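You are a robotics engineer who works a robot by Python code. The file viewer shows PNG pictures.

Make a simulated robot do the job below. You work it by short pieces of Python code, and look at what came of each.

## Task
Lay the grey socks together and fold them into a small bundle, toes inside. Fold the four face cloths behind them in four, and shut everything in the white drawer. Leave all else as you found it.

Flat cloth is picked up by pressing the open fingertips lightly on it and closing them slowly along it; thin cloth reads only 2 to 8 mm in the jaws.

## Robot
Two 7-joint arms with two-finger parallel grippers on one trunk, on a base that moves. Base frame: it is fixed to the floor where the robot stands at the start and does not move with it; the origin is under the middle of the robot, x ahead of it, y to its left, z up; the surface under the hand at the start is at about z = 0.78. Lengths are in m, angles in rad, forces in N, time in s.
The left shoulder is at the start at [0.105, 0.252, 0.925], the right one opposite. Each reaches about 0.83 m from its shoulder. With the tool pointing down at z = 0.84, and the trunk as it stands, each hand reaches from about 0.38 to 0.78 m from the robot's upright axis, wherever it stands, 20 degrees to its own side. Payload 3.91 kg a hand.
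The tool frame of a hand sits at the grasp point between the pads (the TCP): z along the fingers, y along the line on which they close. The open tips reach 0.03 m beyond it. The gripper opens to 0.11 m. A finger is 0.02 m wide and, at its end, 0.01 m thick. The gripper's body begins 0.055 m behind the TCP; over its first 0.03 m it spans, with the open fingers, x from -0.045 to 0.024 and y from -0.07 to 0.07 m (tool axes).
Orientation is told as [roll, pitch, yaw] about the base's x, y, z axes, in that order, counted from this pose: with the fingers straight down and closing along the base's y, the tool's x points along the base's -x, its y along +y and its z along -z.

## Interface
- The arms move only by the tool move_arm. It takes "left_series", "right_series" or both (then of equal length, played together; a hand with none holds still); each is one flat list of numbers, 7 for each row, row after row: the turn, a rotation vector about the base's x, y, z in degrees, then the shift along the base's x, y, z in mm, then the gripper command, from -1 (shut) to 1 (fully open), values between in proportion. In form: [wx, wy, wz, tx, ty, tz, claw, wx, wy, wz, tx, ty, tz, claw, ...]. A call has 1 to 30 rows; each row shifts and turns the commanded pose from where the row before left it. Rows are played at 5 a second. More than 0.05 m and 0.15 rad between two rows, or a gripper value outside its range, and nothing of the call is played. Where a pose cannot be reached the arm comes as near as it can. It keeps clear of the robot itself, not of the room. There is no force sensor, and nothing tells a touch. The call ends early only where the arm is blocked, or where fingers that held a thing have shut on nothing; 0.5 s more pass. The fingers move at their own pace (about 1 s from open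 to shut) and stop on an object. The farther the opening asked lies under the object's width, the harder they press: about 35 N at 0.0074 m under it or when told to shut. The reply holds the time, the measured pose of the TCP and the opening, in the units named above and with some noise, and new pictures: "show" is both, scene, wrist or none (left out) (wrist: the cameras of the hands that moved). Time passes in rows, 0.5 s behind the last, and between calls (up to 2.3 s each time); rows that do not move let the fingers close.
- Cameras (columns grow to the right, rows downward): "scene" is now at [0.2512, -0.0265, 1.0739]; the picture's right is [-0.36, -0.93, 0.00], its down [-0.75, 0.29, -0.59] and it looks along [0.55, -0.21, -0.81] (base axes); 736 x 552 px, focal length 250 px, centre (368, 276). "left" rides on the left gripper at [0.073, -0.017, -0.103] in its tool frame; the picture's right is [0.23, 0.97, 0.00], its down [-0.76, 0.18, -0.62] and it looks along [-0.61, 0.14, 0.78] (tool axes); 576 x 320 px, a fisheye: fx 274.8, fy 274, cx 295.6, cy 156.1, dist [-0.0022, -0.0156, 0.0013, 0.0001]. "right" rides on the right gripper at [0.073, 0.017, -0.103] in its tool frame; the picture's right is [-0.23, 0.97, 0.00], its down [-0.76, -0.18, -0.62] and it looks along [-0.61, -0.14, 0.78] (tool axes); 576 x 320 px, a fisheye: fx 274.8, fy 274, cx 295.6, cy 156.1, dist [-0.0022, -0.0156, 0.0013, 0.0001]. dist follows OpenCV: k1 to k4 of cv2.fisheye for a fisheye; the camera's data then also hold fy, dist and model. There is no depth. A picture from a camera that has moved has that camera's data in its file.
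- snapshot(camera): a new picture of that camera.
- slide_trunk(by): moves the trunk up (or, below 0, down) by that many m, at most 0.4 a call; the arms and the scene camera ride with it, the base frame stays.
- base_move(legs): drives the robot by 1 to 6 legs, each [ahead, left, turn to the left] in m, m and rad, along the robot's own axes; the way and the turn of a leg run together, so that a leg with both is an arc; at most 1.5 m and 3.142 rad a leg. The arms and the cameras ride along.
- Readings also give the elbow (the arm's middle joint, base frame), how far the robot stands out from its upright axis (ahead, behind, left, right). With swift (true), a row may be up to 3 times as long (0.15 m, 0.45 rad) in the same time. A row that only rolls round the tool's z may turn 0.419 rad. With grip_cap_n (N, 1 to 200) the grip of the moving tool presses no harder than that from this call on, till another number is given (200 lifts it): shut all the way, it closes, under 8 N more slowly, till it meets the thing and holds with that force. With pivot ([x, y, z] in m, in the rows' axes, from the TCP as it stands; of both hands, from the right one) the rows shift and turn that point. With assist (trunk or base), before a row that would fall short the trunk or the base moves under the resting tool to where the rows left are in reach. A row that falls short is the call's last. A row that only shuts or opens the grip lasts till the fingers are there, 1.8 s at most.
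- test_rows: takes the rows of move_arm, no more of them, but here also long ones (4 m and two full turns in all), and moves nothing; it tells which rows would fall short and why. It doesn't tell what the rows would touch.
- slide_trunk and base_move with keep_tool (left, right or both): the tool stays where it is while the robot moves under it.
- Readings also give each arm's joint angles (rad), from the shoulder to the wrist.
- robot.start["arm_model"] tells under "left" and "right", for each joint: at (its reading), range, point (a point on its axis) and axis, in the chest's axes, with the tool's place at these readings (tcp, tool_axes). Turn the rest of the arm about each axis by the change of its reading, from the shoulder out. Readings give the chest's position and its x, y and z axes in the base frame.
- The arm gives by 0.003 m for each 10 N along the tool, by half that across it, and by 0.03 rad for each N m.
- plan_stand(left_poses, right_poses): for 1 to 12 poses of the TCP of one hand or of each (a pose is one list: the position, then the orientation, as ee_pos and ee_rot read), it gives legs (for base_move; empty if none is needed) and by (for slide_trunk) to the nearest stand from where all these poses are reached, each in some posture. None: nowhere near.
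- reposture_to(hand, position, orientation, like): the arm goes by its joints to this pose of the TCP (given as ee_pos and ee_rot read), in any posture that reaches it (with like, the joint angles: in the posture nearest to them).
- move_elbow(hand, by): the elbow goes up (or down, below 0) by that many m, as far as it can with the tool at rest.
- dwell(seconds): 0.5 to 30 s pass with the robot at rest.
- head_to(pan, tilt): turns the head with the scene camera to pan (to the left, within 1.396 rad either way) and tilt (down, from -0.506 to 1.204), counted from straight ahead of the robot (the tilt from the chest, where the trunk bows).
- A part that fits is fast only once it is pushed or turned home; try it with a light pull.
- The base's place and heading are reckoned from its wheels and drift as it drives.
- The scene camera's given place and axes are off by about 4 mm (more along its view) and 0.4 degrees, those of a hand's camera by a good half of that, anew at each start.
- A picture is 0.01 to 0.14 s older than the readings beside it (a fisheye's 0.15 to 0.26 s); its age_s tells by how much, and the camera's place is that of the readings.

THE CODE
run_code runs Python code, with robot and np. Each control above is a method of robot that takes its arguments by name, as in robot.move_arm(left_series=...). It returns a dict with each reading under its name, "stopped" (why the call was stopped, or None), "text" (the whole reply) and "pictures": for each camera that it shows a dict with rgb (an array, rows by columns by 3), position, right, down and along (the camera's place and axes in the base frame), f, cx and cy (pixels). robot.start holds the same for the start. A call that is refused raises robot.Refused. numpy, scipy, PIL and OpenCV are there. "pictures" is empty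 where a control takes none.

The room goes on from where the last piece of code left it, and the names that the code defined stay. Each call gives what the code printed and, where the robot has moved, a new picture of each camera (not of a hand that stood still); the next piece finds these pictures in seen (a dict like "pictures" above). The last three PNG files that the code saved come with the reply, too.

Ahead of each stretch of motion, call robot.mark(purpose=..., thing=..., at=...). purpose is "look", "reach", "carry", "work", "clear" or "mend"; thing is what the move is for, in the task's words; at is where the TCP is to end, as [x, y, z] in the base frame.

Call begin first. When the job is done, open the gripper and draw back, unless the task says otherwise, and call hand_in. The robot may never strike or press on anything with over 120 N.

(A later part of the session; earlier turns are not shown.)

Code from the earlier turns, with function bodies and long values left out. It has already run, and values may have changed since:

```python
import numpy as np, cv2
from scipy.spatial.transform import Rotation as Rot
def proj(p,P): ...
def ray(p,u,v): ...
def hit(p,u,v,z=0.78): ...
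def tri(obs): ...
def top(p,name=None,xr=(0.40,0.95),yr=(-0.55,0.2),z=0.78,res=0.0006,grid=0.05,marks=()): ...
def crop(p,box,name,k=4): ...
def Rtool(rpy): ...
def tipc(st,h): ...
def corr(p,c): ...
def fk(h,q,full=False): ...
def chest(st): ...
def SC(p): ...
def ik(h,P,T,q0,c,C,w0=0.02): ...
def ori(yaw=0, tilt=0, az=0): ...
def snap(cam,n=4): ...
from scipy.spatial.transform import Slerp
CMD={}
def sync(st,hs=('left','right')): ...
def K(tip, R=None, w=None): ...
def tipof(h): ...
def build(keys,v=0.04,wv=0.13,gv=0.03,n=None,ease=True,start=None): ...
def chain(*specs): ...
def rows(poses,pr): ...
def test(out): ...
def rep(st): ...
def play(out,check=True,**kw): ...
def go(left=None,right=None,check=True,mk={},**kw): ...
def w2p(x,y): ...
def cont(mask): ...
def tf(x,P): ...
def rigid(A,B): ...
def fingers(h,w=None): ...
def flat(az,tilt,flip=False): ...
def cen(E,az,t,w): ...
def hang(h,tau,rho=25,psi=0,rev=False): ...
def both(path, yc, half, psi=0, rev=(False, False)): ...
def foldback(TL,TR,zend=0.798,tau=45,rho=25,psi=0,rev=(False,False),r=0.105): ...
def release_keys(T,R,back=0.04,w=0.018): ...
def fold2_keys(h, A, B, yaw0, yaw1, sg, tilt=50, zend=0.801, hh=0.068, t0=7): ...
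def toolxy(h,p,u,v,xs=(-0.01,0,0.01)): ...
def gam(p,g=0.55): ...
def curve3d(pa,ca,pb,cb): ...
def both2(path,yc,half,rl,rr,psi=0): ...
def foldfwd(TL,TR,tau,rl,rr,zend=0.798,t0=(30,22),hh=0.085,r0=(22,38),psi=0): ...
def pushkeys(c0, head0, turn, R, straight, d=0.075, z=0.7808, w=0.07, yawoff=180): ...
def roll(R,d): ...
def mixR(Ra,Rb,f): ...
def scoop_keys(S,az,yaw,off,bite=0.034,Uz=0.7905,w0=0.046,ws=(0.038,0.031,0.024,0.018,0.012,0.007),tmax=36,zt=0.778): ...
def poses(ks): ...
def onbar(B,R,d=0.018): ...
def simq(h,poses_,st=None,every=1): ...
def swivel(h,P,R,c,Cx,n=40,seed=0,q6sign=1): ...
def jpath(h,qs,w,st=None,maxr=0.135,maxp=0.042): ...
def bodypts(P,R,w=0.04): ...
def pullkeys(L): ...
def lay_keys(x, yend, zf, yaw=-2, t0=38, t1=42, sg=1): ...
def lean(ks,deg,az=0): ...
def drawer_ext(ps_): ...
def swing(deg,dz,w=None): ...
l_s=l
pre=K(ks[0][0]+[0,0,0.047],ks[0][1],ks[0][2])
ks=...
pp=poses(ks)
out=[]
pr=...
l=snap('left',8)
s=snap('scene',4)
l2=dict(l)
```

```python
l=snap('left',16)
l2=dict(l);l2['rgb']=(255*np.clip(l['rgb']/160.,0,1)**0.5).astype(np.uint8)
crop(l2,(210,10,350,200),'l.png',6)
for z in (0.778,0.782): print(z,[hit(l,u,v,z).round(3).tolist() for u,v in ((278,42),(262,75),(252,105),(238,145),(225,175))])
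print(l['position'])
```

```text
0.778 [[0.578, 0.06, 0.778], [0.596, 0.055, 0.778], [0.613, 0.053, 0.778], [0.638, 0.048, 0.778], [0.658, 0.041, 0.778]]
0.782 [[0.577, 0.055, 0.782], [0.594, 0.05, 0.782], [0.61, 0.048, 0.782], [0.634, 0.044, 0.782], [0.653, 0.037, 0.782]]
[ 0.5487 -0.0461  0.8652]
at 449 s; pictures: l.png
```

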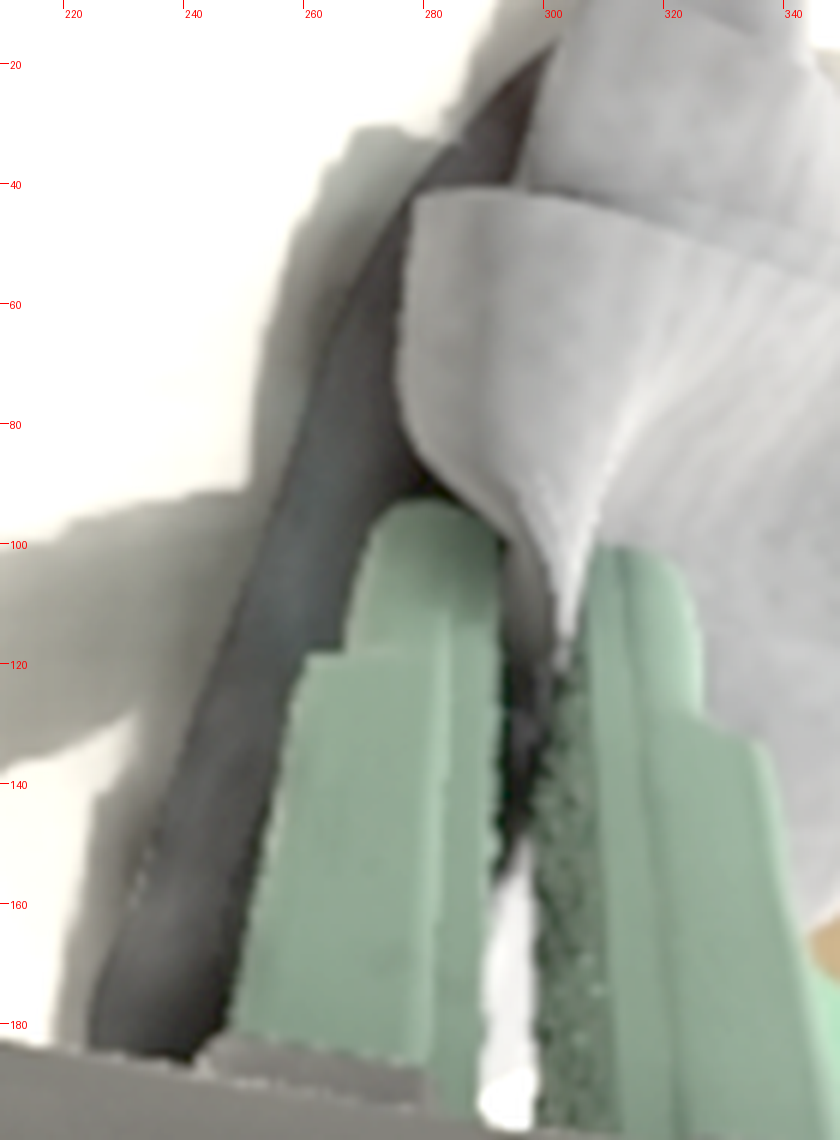

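```python
kn=scoop_keys((0.615,0.045),94,4,(0,-0.0005,0.0019),bite=0.052,Uz=0.797,zt=0.7768,w0=0.066,ws=(0.05,),tmax=50)
pre=K(kn[0][0]+[0,0,0.042],kn[0][1],kn[0][2])
robot.mark(purpose='mend',thing='grey socks',at=list(map(float,pre[0]-0.03*pre[1][:,2])))
go(left=[K([0.614,0.065,0.80],ori(4,46,94),0.026),K([0.614,0.055,0.812],ori(4,34,94),0.048),pre],v=0.012,gv=0.011)
l=snap('left',8);s=snap('scene',6)
l2=dict(l);l2['rgb']=(255*(l['rgb']/255.)**0.55).astype(np.uint8)
crop(l2,(160,0,480,220),'l.png',4)
top(l2,'d.png',xr=(0.52,0.72),yr=(-0.01,0.19),z=0.79,res=0.00025,grid=0.02)
crop(s,(225,230,325,310),'c.png',10)
```

```text
test 8 rows: every row is in reach
left tip [0.6133 0.0657 0.8302] err mm [-0.4  0.1  1.9] rot err [-0.1 -0.2 -0.2] w 0.0659 q [ 2.12  0.46 -1.96  1.44 -1.59  1.46 -2.06] elb [0.43 0.23 1.14]
right tip [ 0.4702 -0.5704  0.8698] err mm [ 0.3 -0.3 -0.2] rot err [-0.1  0.1 -0.1] w 0.0317 q [ 1.66  1.37 -1.26  1.94  1.47 -1.48 -2.61] elb [ 0.18 -0.7   1.11]
clock 451.5 chest [0.0909, -0.1293, 1.1416] stopped None
at 451 s; pictures: scene, left, l.png, d.png, c.png
```

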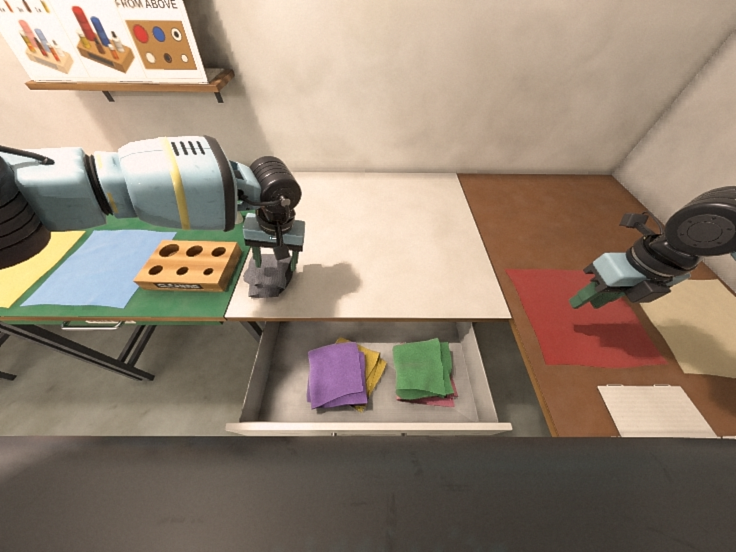

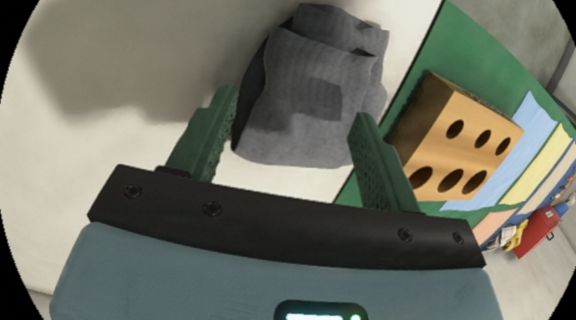

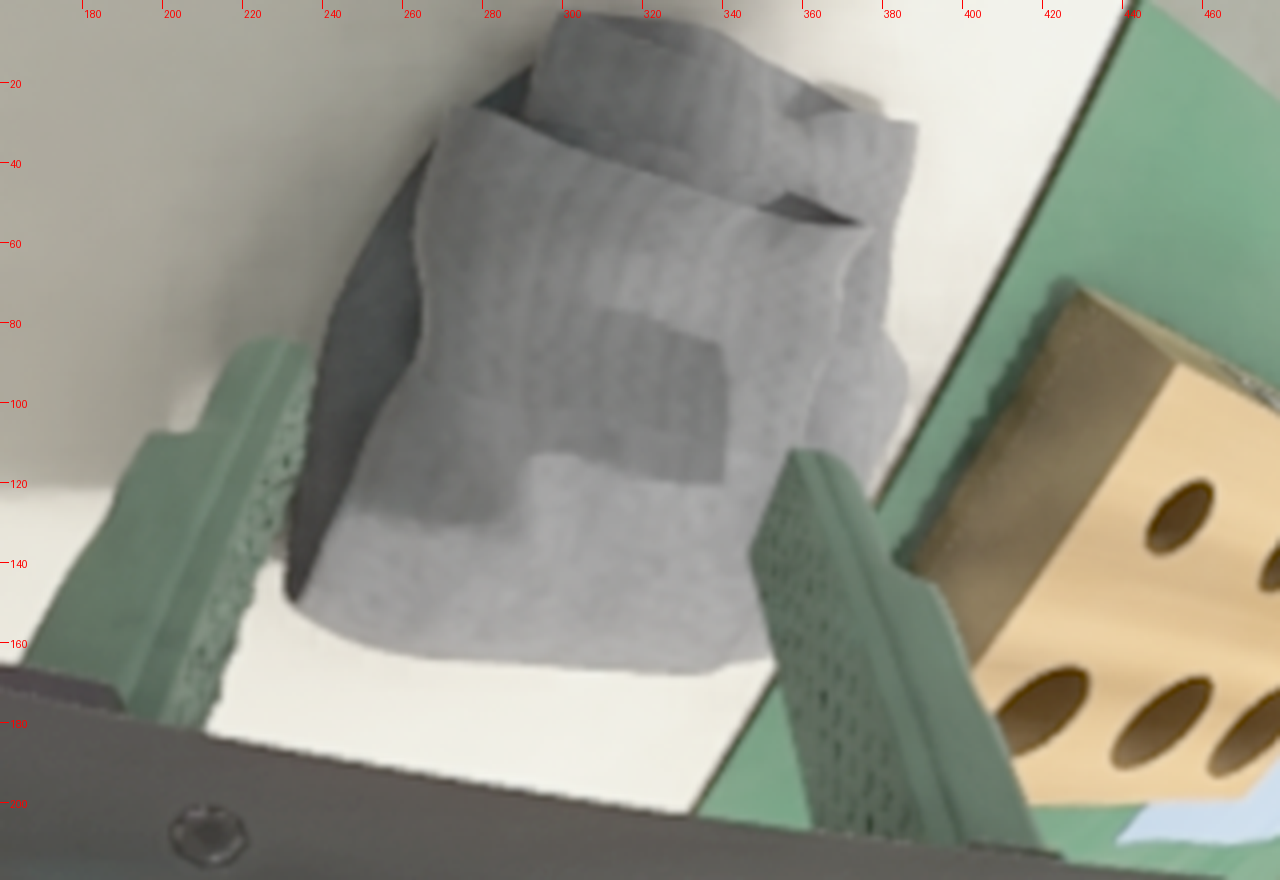

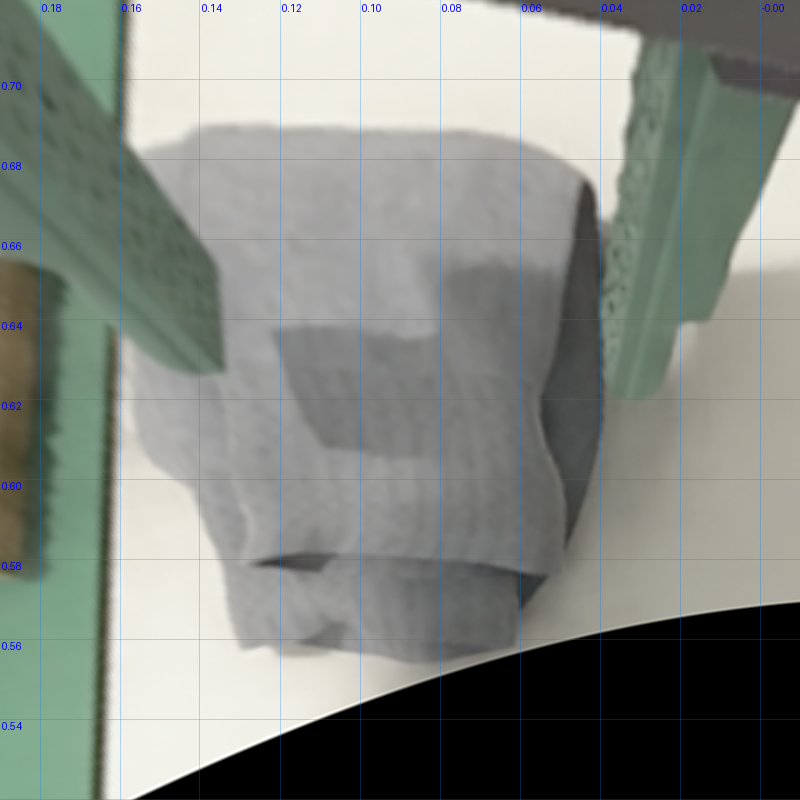

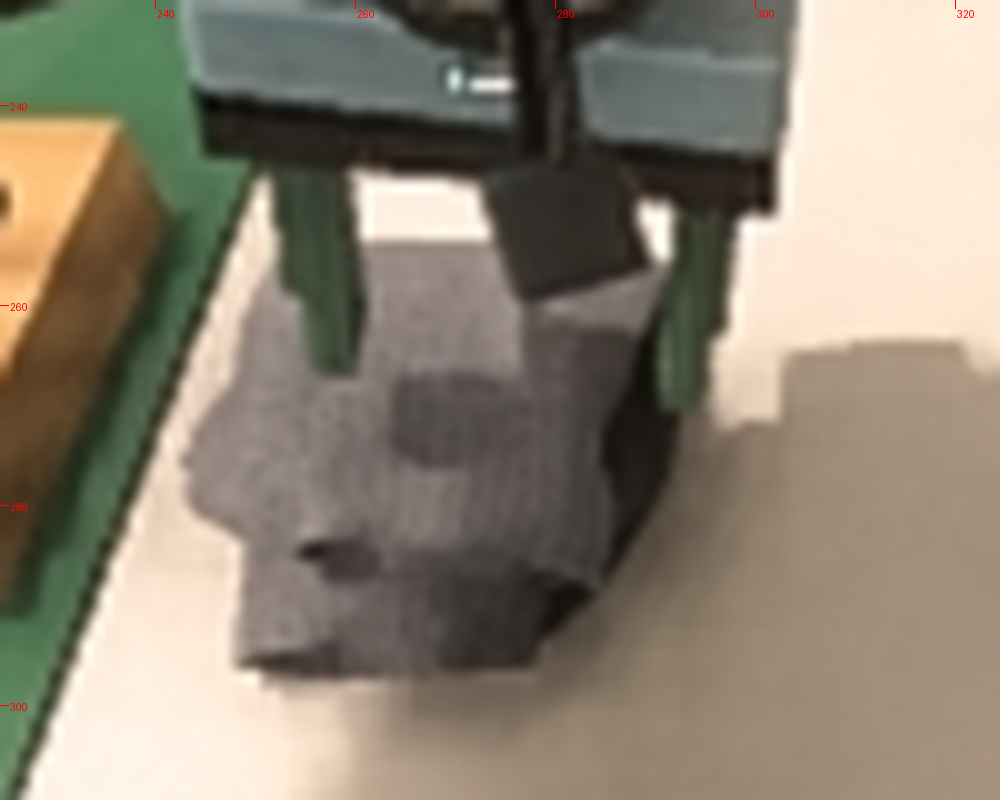

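```python
kn=scoop_keys((0.617,0.043),92,2,(-0.0003,0,0.0019),bite=0.054,Uz=0.795,zt=0.7785,w0=0.066,ws=(0.05,),tmax=50)
robot.mark(purpose='mend',thing='grey socks',at=list(map(float,kn[0][0]-0.03*kn[0][1][:,2])))
go(left=[kn[0]],v=0.012)
l=snap('left',8)
l2=dict(l);l2['rgb']=(255*(l['rgb']/255.)**0.55).astype(np.uint8)
crop(l2,(160,0,480,220),'l.png',4)
```

```text
test 5 rows: every row is in reach
left tip [0.6164 0.0648 0.7893] err mm [-0.1 -0.2  3.3] rot err [0.3 0.1 0.2] w 0.0659 q [ 2.04  0.45 -1.96  1.4  -1.63  1.37 -2.1 ] elb [0.43 0.23 1.12]
right tip [ 0.4702 -0.5701  0.8699] err mm [ 0.3 -0.1 -0.1] rot err [-0.1  0.1  0.1] w 0.0317 q [ 1.66  1.37 -1.26  1.94  1.47 -1.48 -2.61] elb [ 0.18 -0.7   1.11]
clock 452.9 chest [0.0906, -0.1292, 1.1417] stopped None
at 453 s; pictures: scene, left, l.png
```

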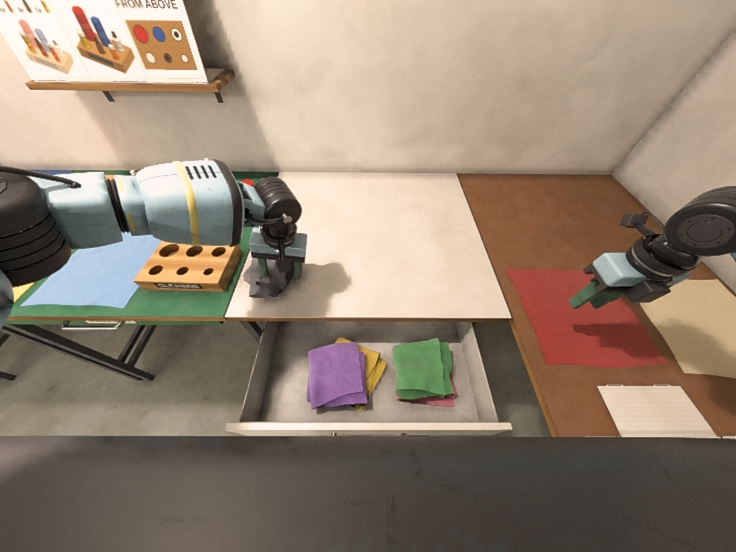

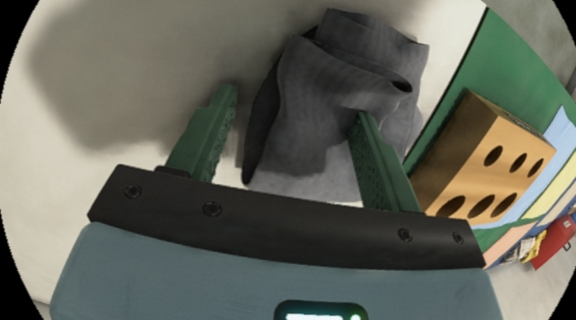

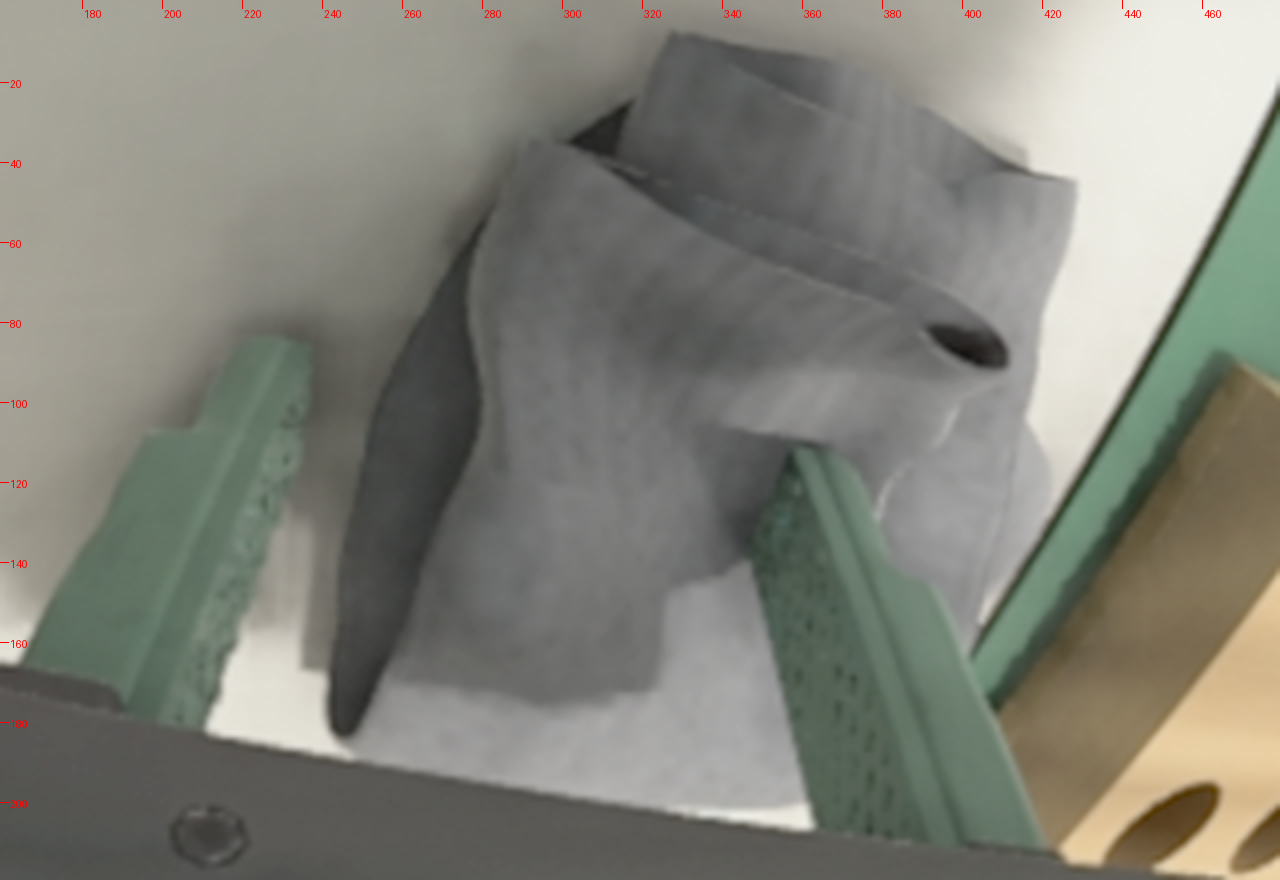

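```python
kn=scoop_keys((0.617,0.043),92,2,(-0.0003,0,0.0019),bite=0.054,Uz=0.7948,zt=0.7752,w0=0.066,ws=(0.059,0.052,0.045,0.038,0.032,0.026,0.021,0.017),tmax=46)
for k in kn: print(k[0].round(4),np.degrees(np.arccos(-k[1][2,2])).round(1),k[2])
robot.mark(purpose='mend',thing='grey socks',at=list(map(float,kn[-1][0]-0.03*kn[-1][1][:,2])))
play({'left':poses(kn[:7])})
l=snap('left',8)
l2=dict(l);l2['rgb']=(255*(l['rgb']/255.)**0.5).astype(np.uint8)
crop(l2,(160,0,480,220),'l.png',4)
```

```text
[0.6165 0.0651 0.7844] 14.9 0.066
[0.6164 0.0687 0.7845] 16.5 0.059
[0.6163 0.0723 0.7847] 18.4 0.052
[0.6161 0.076  0.7849] 20.9 0.045
[0.616  0.0796 0.7851] 24.1 0.038
[0.6159 0.0828 0.7854] 27.8 0.032
[0.6158 0.0861 0.7858] 33.0 0.026
[0.6157 0.0888 0.7863] 39.2 0.021
[0.6156 0.0911 0.7868] 46.0 0.017
[0.6156 0.0911 0.7868] 46.0 0.0
test 7 rows: every row is in reach
left tip [0.6156 0.0835 0.7909] err mm [-0.3 -2.4  5.2] rot err [-0.3 -0.2  0.2] w 0.025 q [ 2.05  0.27 -2.1   1.28 -1.68  1.57 -2.04] elb [0.45 0.18 1.12]
right tip [ 0.4699 -0.5707  0.8698] err mm [-0.  -0.6 -0.2] rot err [-0.1  0.  -0. ] w 0.0317 q [ 1.66  1.37 -1.27  1.94  1.47 -1.48 -2.61] elb [ 0.18 -0.71  1.11]
clock 455.2 chest [0.0903, -0.1296, 1.1422] stopped None
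at 455 s; pictures: scene, left, l.png
```

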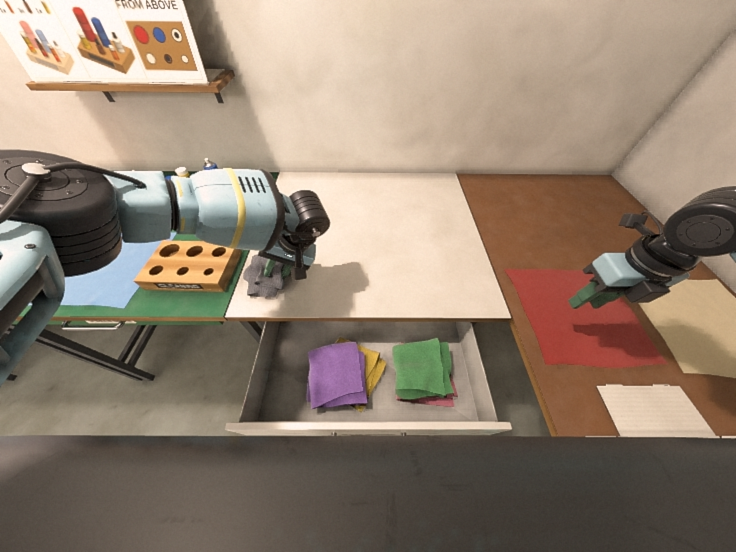

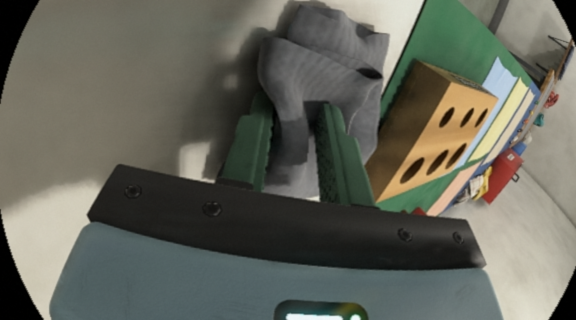

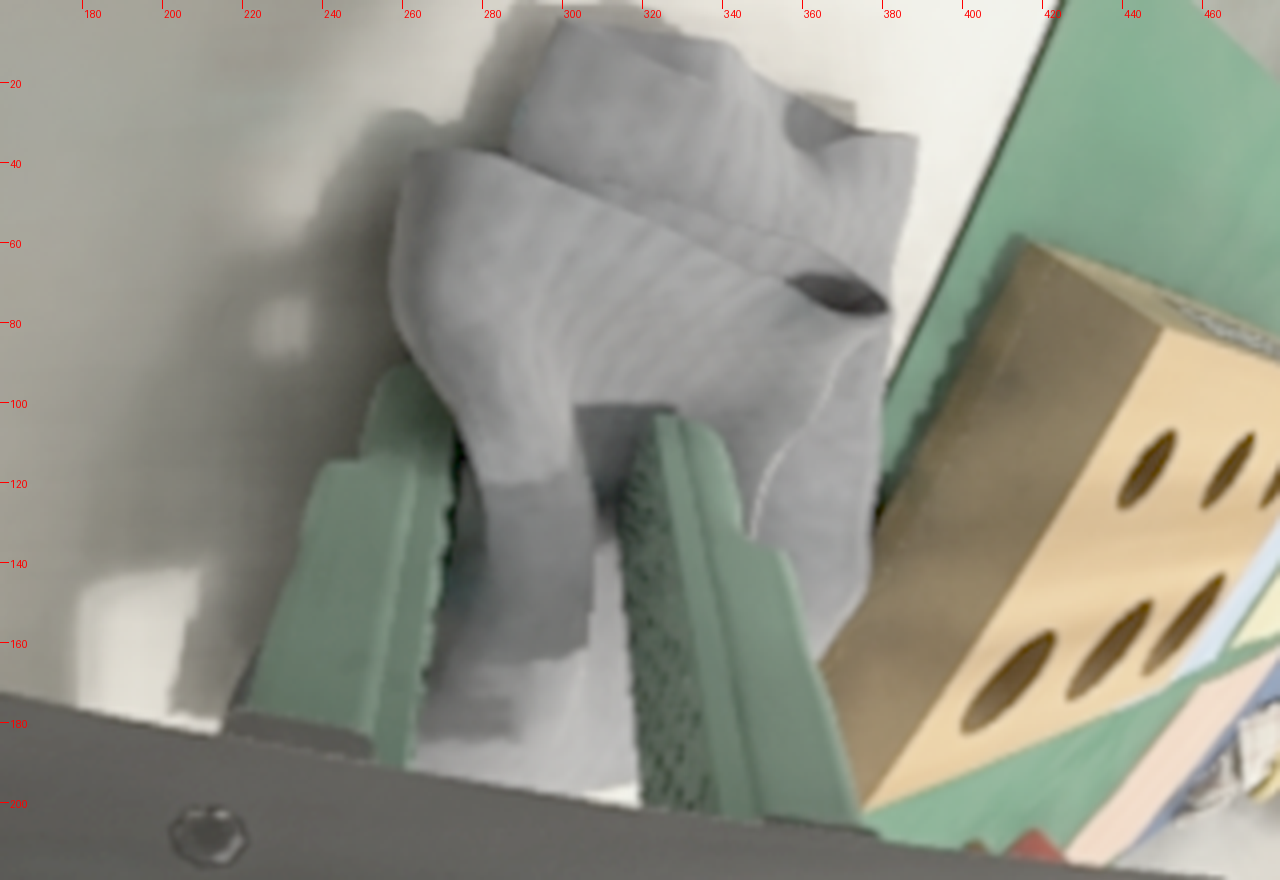

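```python
kn=scoop_keys((0.617,0.043),92,2,(-0.0003,0,0.0019),bite=0.053,Uz=0.7948,zt=0.7765,w0=0.021,ws=(0.017,0.013),tmax=46)
for k in kn: print(k[0].round(4),np.degrees(np.arccos(-k[1][2,2])).round(1),k[2])
play({'left':poses(kn)})
l=snap('left',8);s=snap('scene',4)
l2=dict(l);l2['rgb']=(255*(l['rgb']/255.)**0.5).astype(np.uint8)
crop(l2,(160,0,480,220),'l.png',4)
crop(s,(225,230,325,310),'c.png',10)
```

```text
[0.6157 0.0875 0.7867] 36.2 0.021
[0.6157 0.0897 0.7871] 42.7 0.017
[0.6156 0.0915 0.7882] 46.0 0.013
[0.6156 0.0915 0.7882] 46.0 0.0
test 4 rows: every row is in reach
left tip [0.6157 0.091  0.7915] err mm [ 0.1 -0.6  3.1] rot err [0.3 0.1 0.1] w 0.0083 q [ 2.01  0.13 -2.19  1.14 -1.71  1.71 -2.04] elb [0.45 0.13 1.1 ]
right tip [ 0.4702 -0.5703  0.8699] err mm [ 0.3 -0.2 -0.1] rot err [-0.1  0.1 -0. ] w 0.0317 q [ 1.66  1.37 -1.27  1.94  1.47 -1.48 -2.61] elb [ 0.18 -0.71  1.11]
clock 456.9 chest [0.0906, -0.1291, 1.1421] stopped None
at 462 s; pictures: scene, left, l.png, c.png
```

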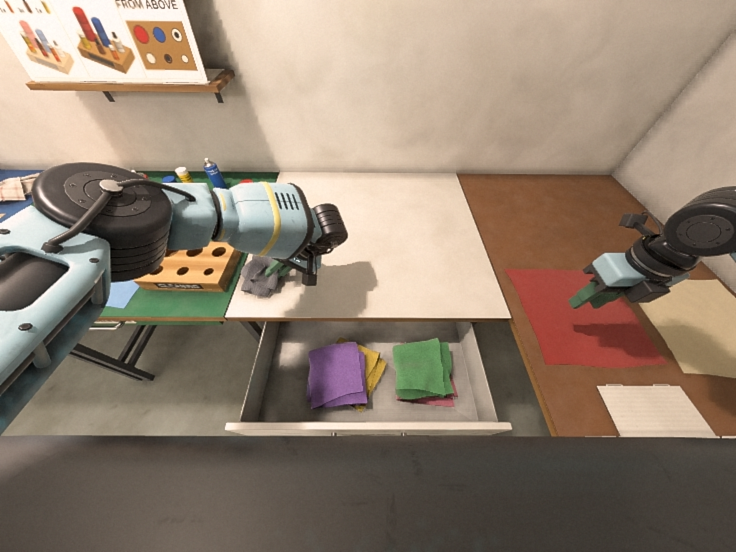

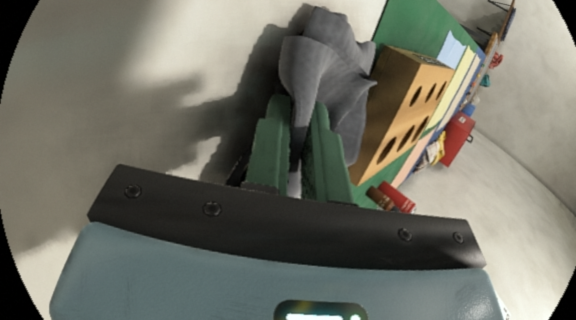

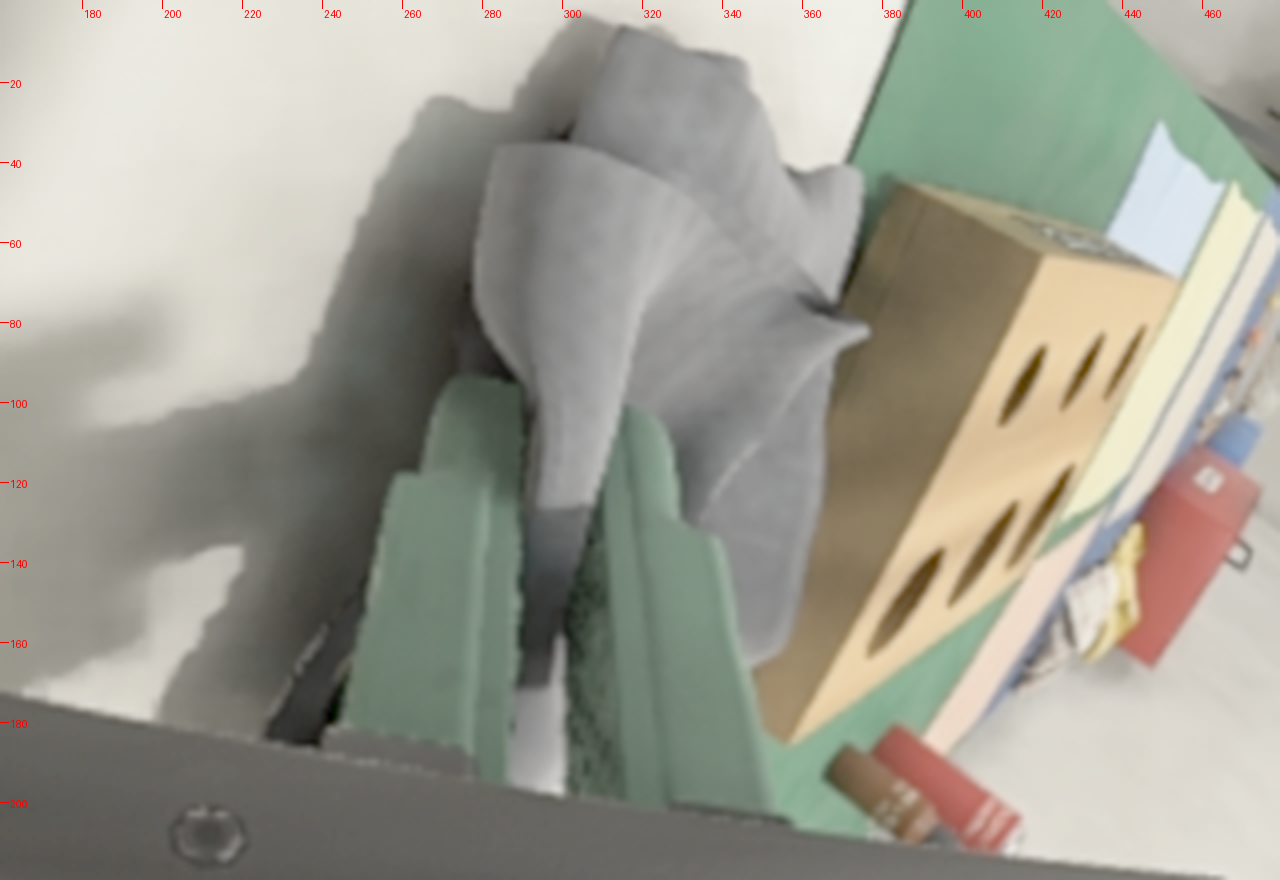

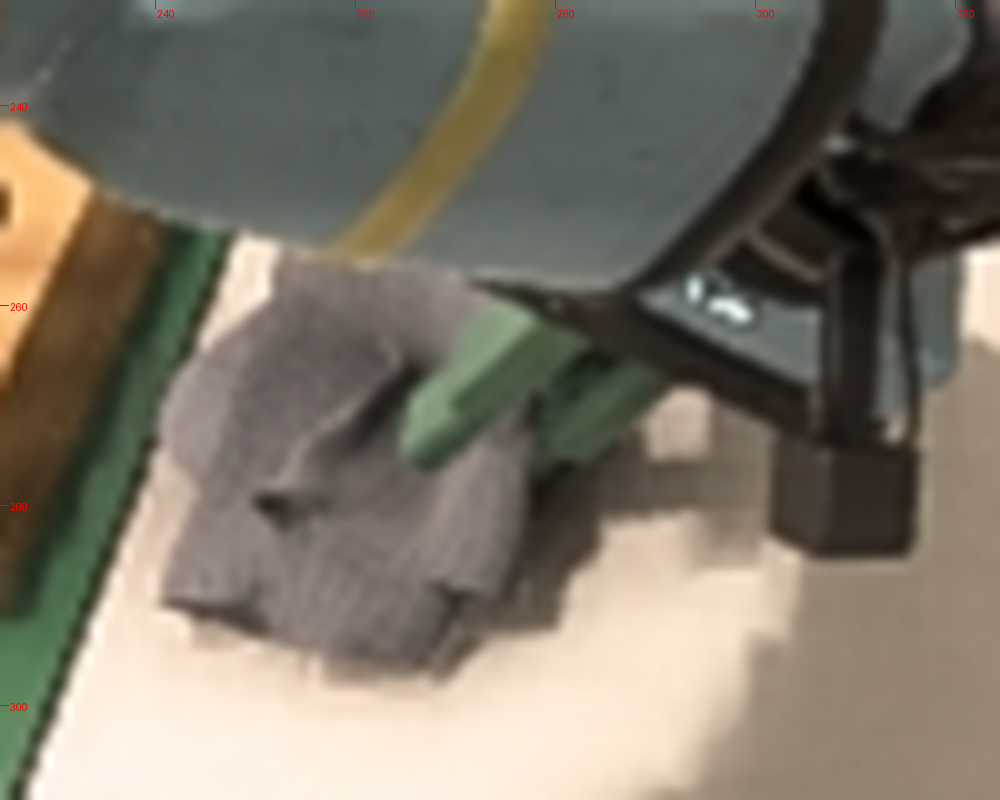

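```python
robot.mark(purpose='carry',thing='grey socks',at=[0.41,0.0,0.73])
t0=tipof('left')
go(left=[K(t0+[0,-0.004,0.022],ori(2,48,92))],v=0.008)
l=snap('left',10);s=snap('scene',4)
l2=dict(l);l2['rgb']=(255*np.clip(l['rgb']/200.,0,1)**0.5).astype(np.uint8)
crop(l2,(180,0,420,220),'l.png',5)
crop(s,(225,230,325,310),'c.png',10)
```

```text
test 4 rows: every row is in reach
left tip [0.6151 0.087  0.8129] err mm [-0.5 -0.5  2.7] rot err [ 0.   0.1 -0.1] w 0.0083 q [ 2.04  0.13 -2.18  1.16 -1.7   1.76 -2.04] elb [0.45 0.13 1.12]
right tip [ 0.4703 -0.5703  0.87  ] err mm [ 0.4 -0.2  0. ] rot err [-0.1  0.1 -0. ] w 0.0317 q [ 1.66  1.37 -1.27  1.94  1.47 -1.48 -2.61] elb [ 0.18 -0.71  1.11]
clock 463.5 chest [0.091, -0.1291, 1.1422] stopped None
at 467 s; pictures: scene, left, l.png, c.png
```

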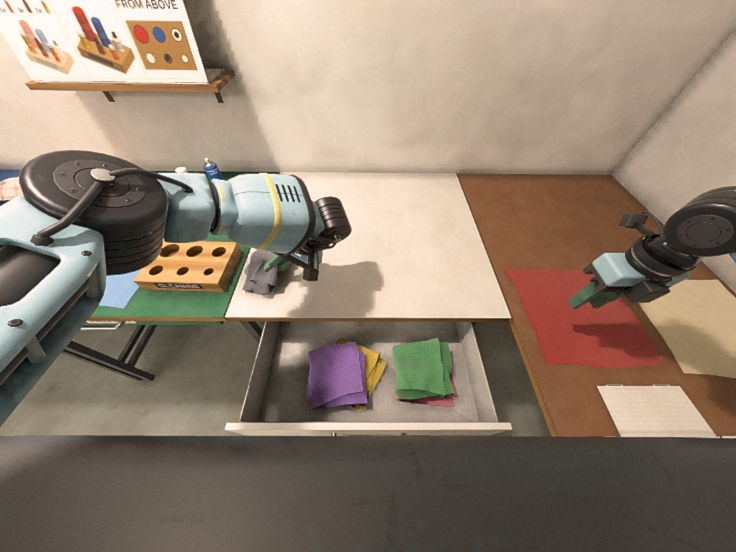

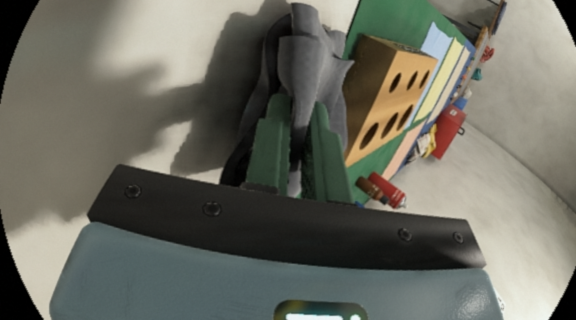

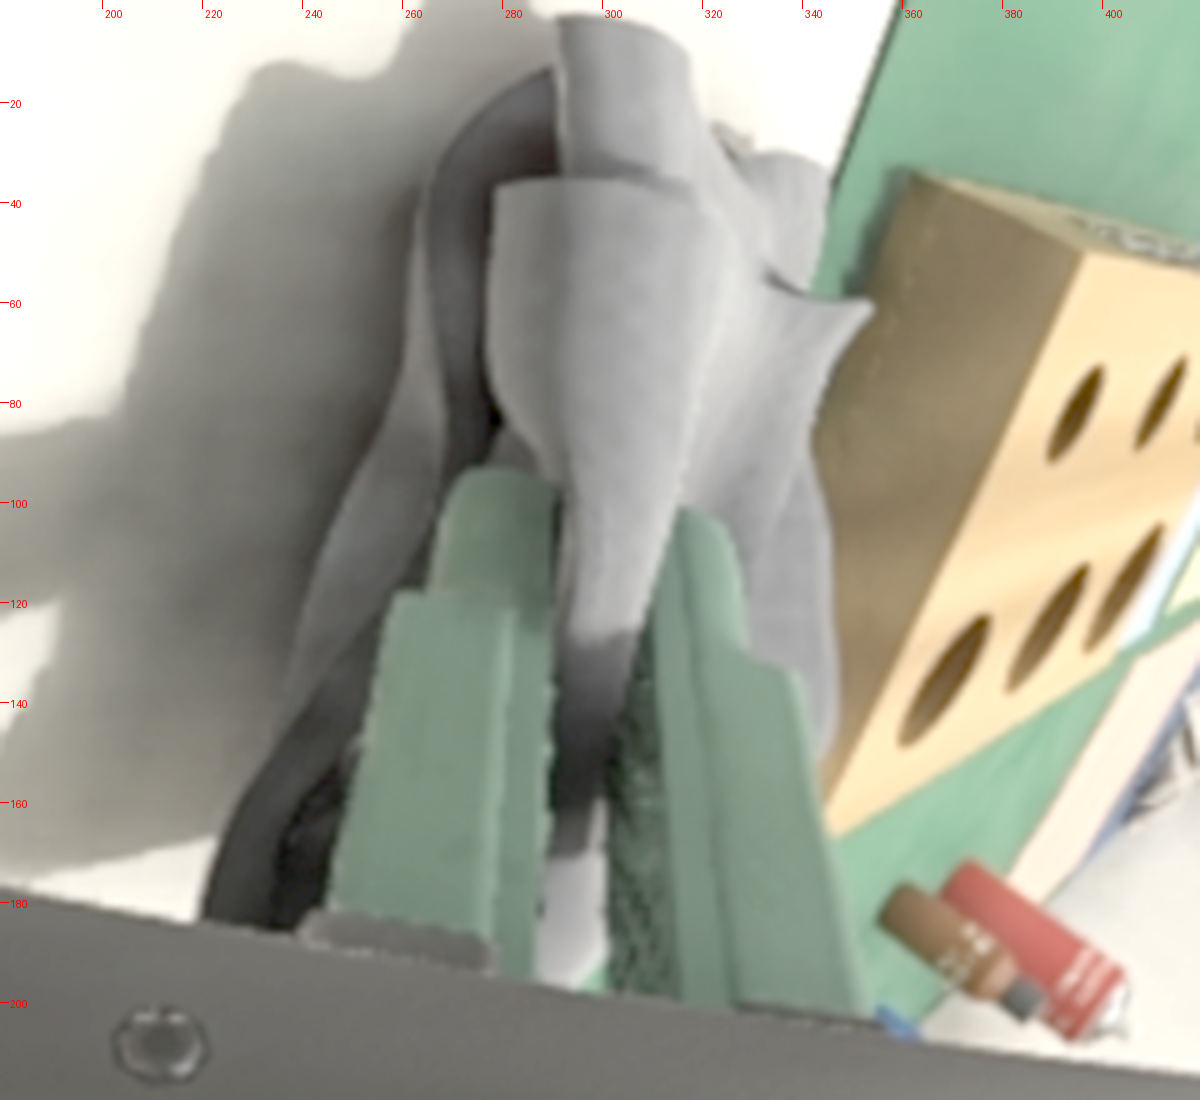

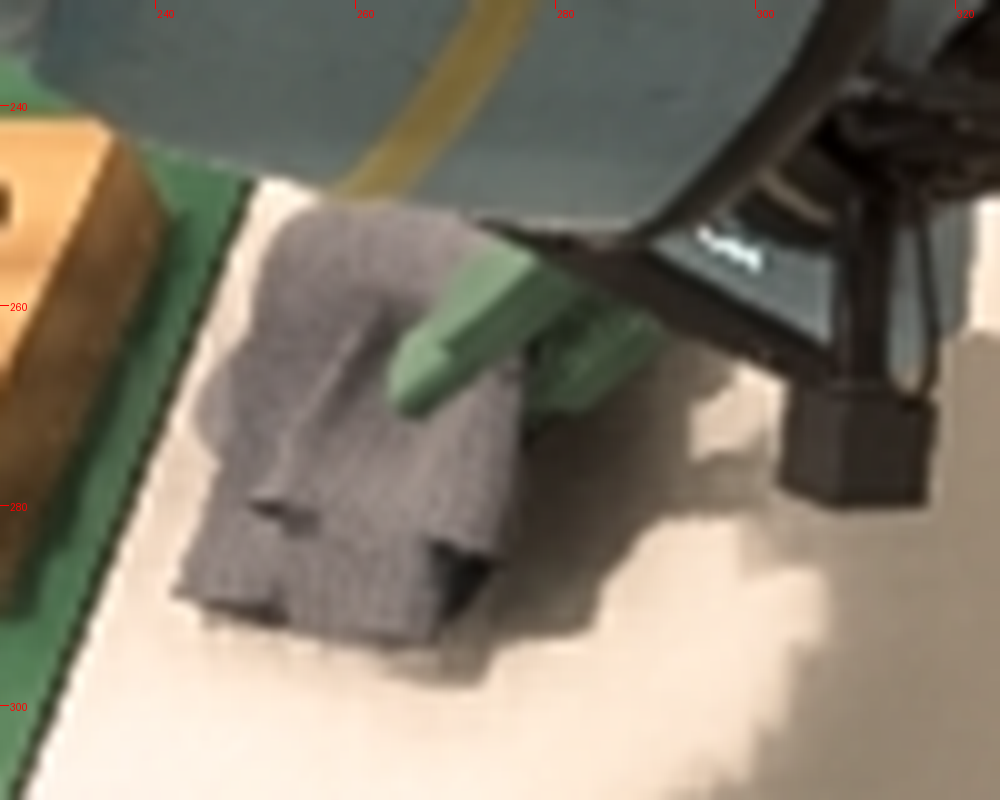

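```python
t0=tipof('left');la=l
go(left=[K(t0+[0,-0.002,0.025],ori(2,48,92))],v=0.009)
l=snap('left',10);s=snap('scene',4)
l2=dict(l);l2['rgb']=(255*np.clip(l['rgb']/200.,0,1)**0.5).astype(np.uint8)
crop(l2,(180,0,420,220),'l.png',5)
crop(s,(225,220,325,310),'c.png',10)
```

```text
test 4 rows: every row is in reach
left tip [0.6154 0.085  0.8375] err mm [-0.2 -0.4  2.3] rot err [-0.1  0.1  0. ] w 0.0083 q [ 2.09  0.14 -2.17  1.2  -1.68  1.79 -2.04] elb [0.45 0.13 1.13]
right tip [ 0.4703 -0.5702  0.8698] err mm [ 0.4 -0.1 -0.2] rot err [-0.1  0.1 -0. ] w 0.0317 q [ 1.66  1.37 -1.27  1.94  1.47 -1.48 -2.61] elb [ 0.18 -0.71  1.11]
clock 468.5 chest [0.091, -0.1291, 1.1422] stopped None
at 469 s; pictures: scene, left, l.png, c.png
```

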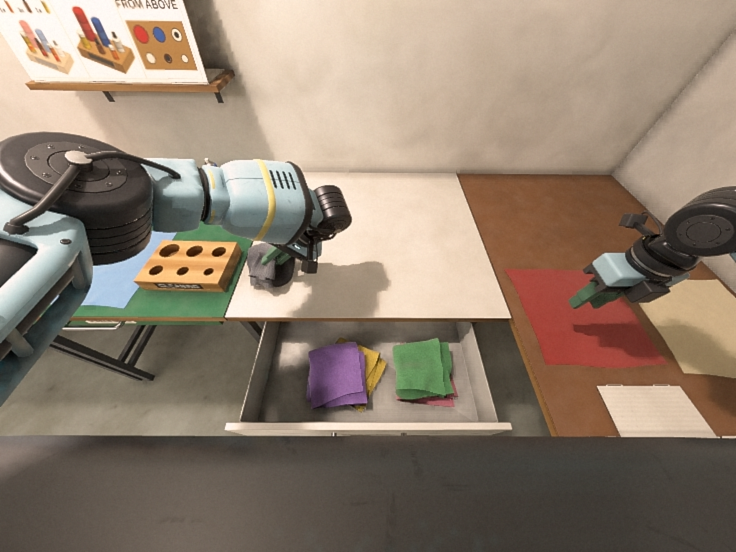

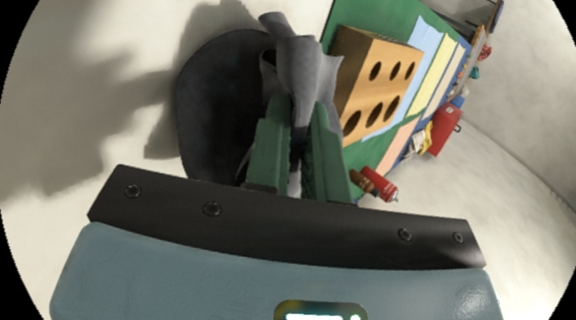

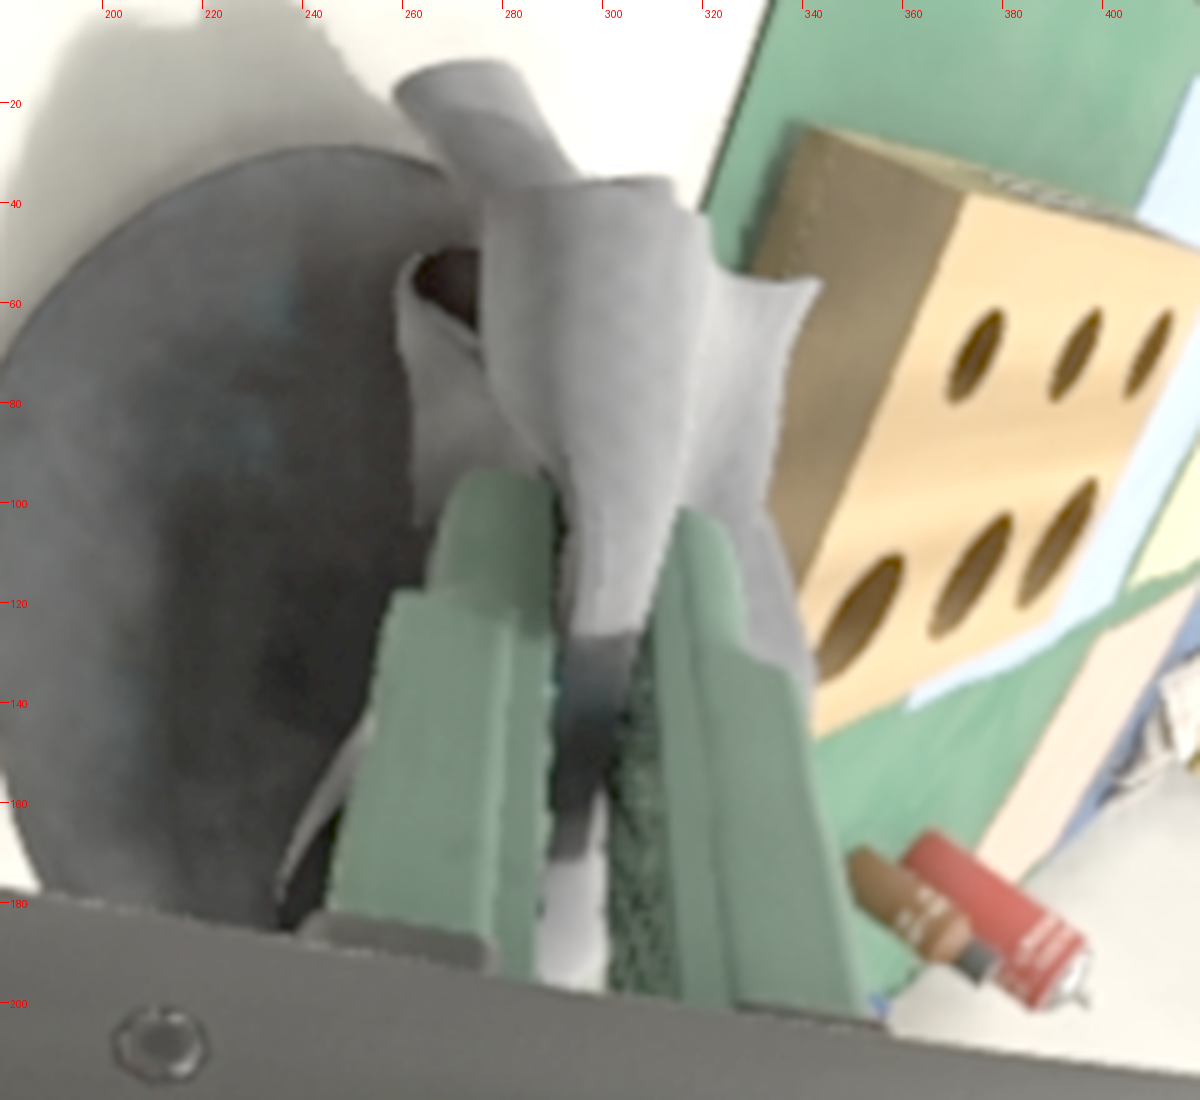

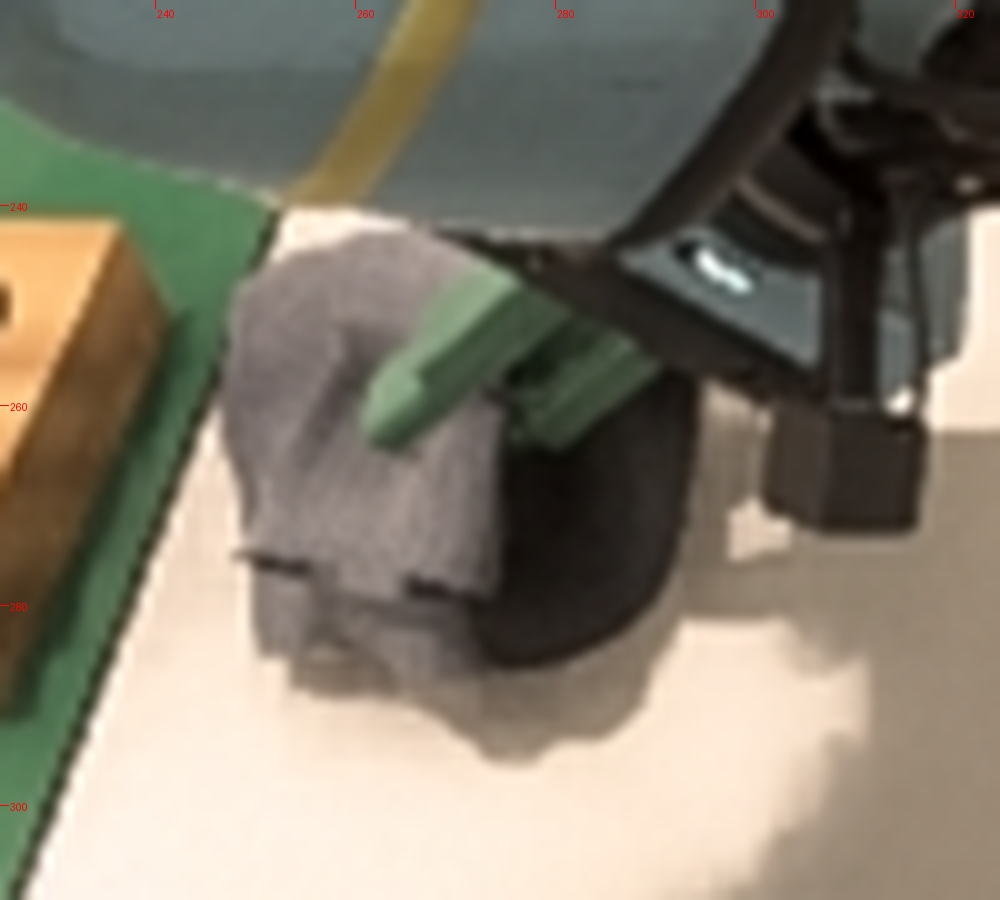

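```python
print([hit(l,u,v,0.785).round(3).tolist() for u,v in ((240,29),(200,48),(177,100),(188,178))],[hit(s,u,v,0.785).round(3).tolist() for u,v in ((275,286),(290,278),(294,260))])
robot.mark(purpose='mend',thing='grey socks',at=[0.616,0.065,0.816])
go(left=[K([0.6156,0.086,0.7965],ori(2,46,92))],v=0.009)
l=snap('left',8);s=snap('scene',4)
l2=dict(l);l2['rgb']=(255*np.clip(l['rgb']/200.,0,1)**0.5).astype(np.uint8)
crop(l2,(180,0,420,220),'l.png',5)
crop(s,(225,220,325,310),'c.png',10)
```

```text
[[0.583, 0.079, 0.785], [0.593, 0.053, 0.785], [0.623, 0.04, 0.785], [0.69, 0.049, 0.785]] [[0.589, 0.076, 0.785], [0.612, 0.043, 0.785], [0.671, 0.042, 0.785]]
test 6 rows: every row is in reach
left tip [0.6151 0.0856 0.7991] err mm [-0.6 -0.3  2.7] rot err [-0.1 -0.2  0. ] w 0.0083 q [ 2.02  0.14 -2.17  1.15 -1.71  1.72 -2.04] elb [0.45 0.13 1.11]
right tip [ 0.4703 -0.5703  0.8699] err mm [ 0.4 -0.2 -0.1] rot err [-0.1  0.1 -0. ] w 0.0317 q [ 1.66  1.37 -1.27  1.94  1.47 -1.48 -2.61] elb [ 0.18 -0.71  1.11]
clock 470.2 chest [0.091, -0.1292, 1.1422] stopped None
at 475 s; pictures: scene, left, l.png, c.png
```

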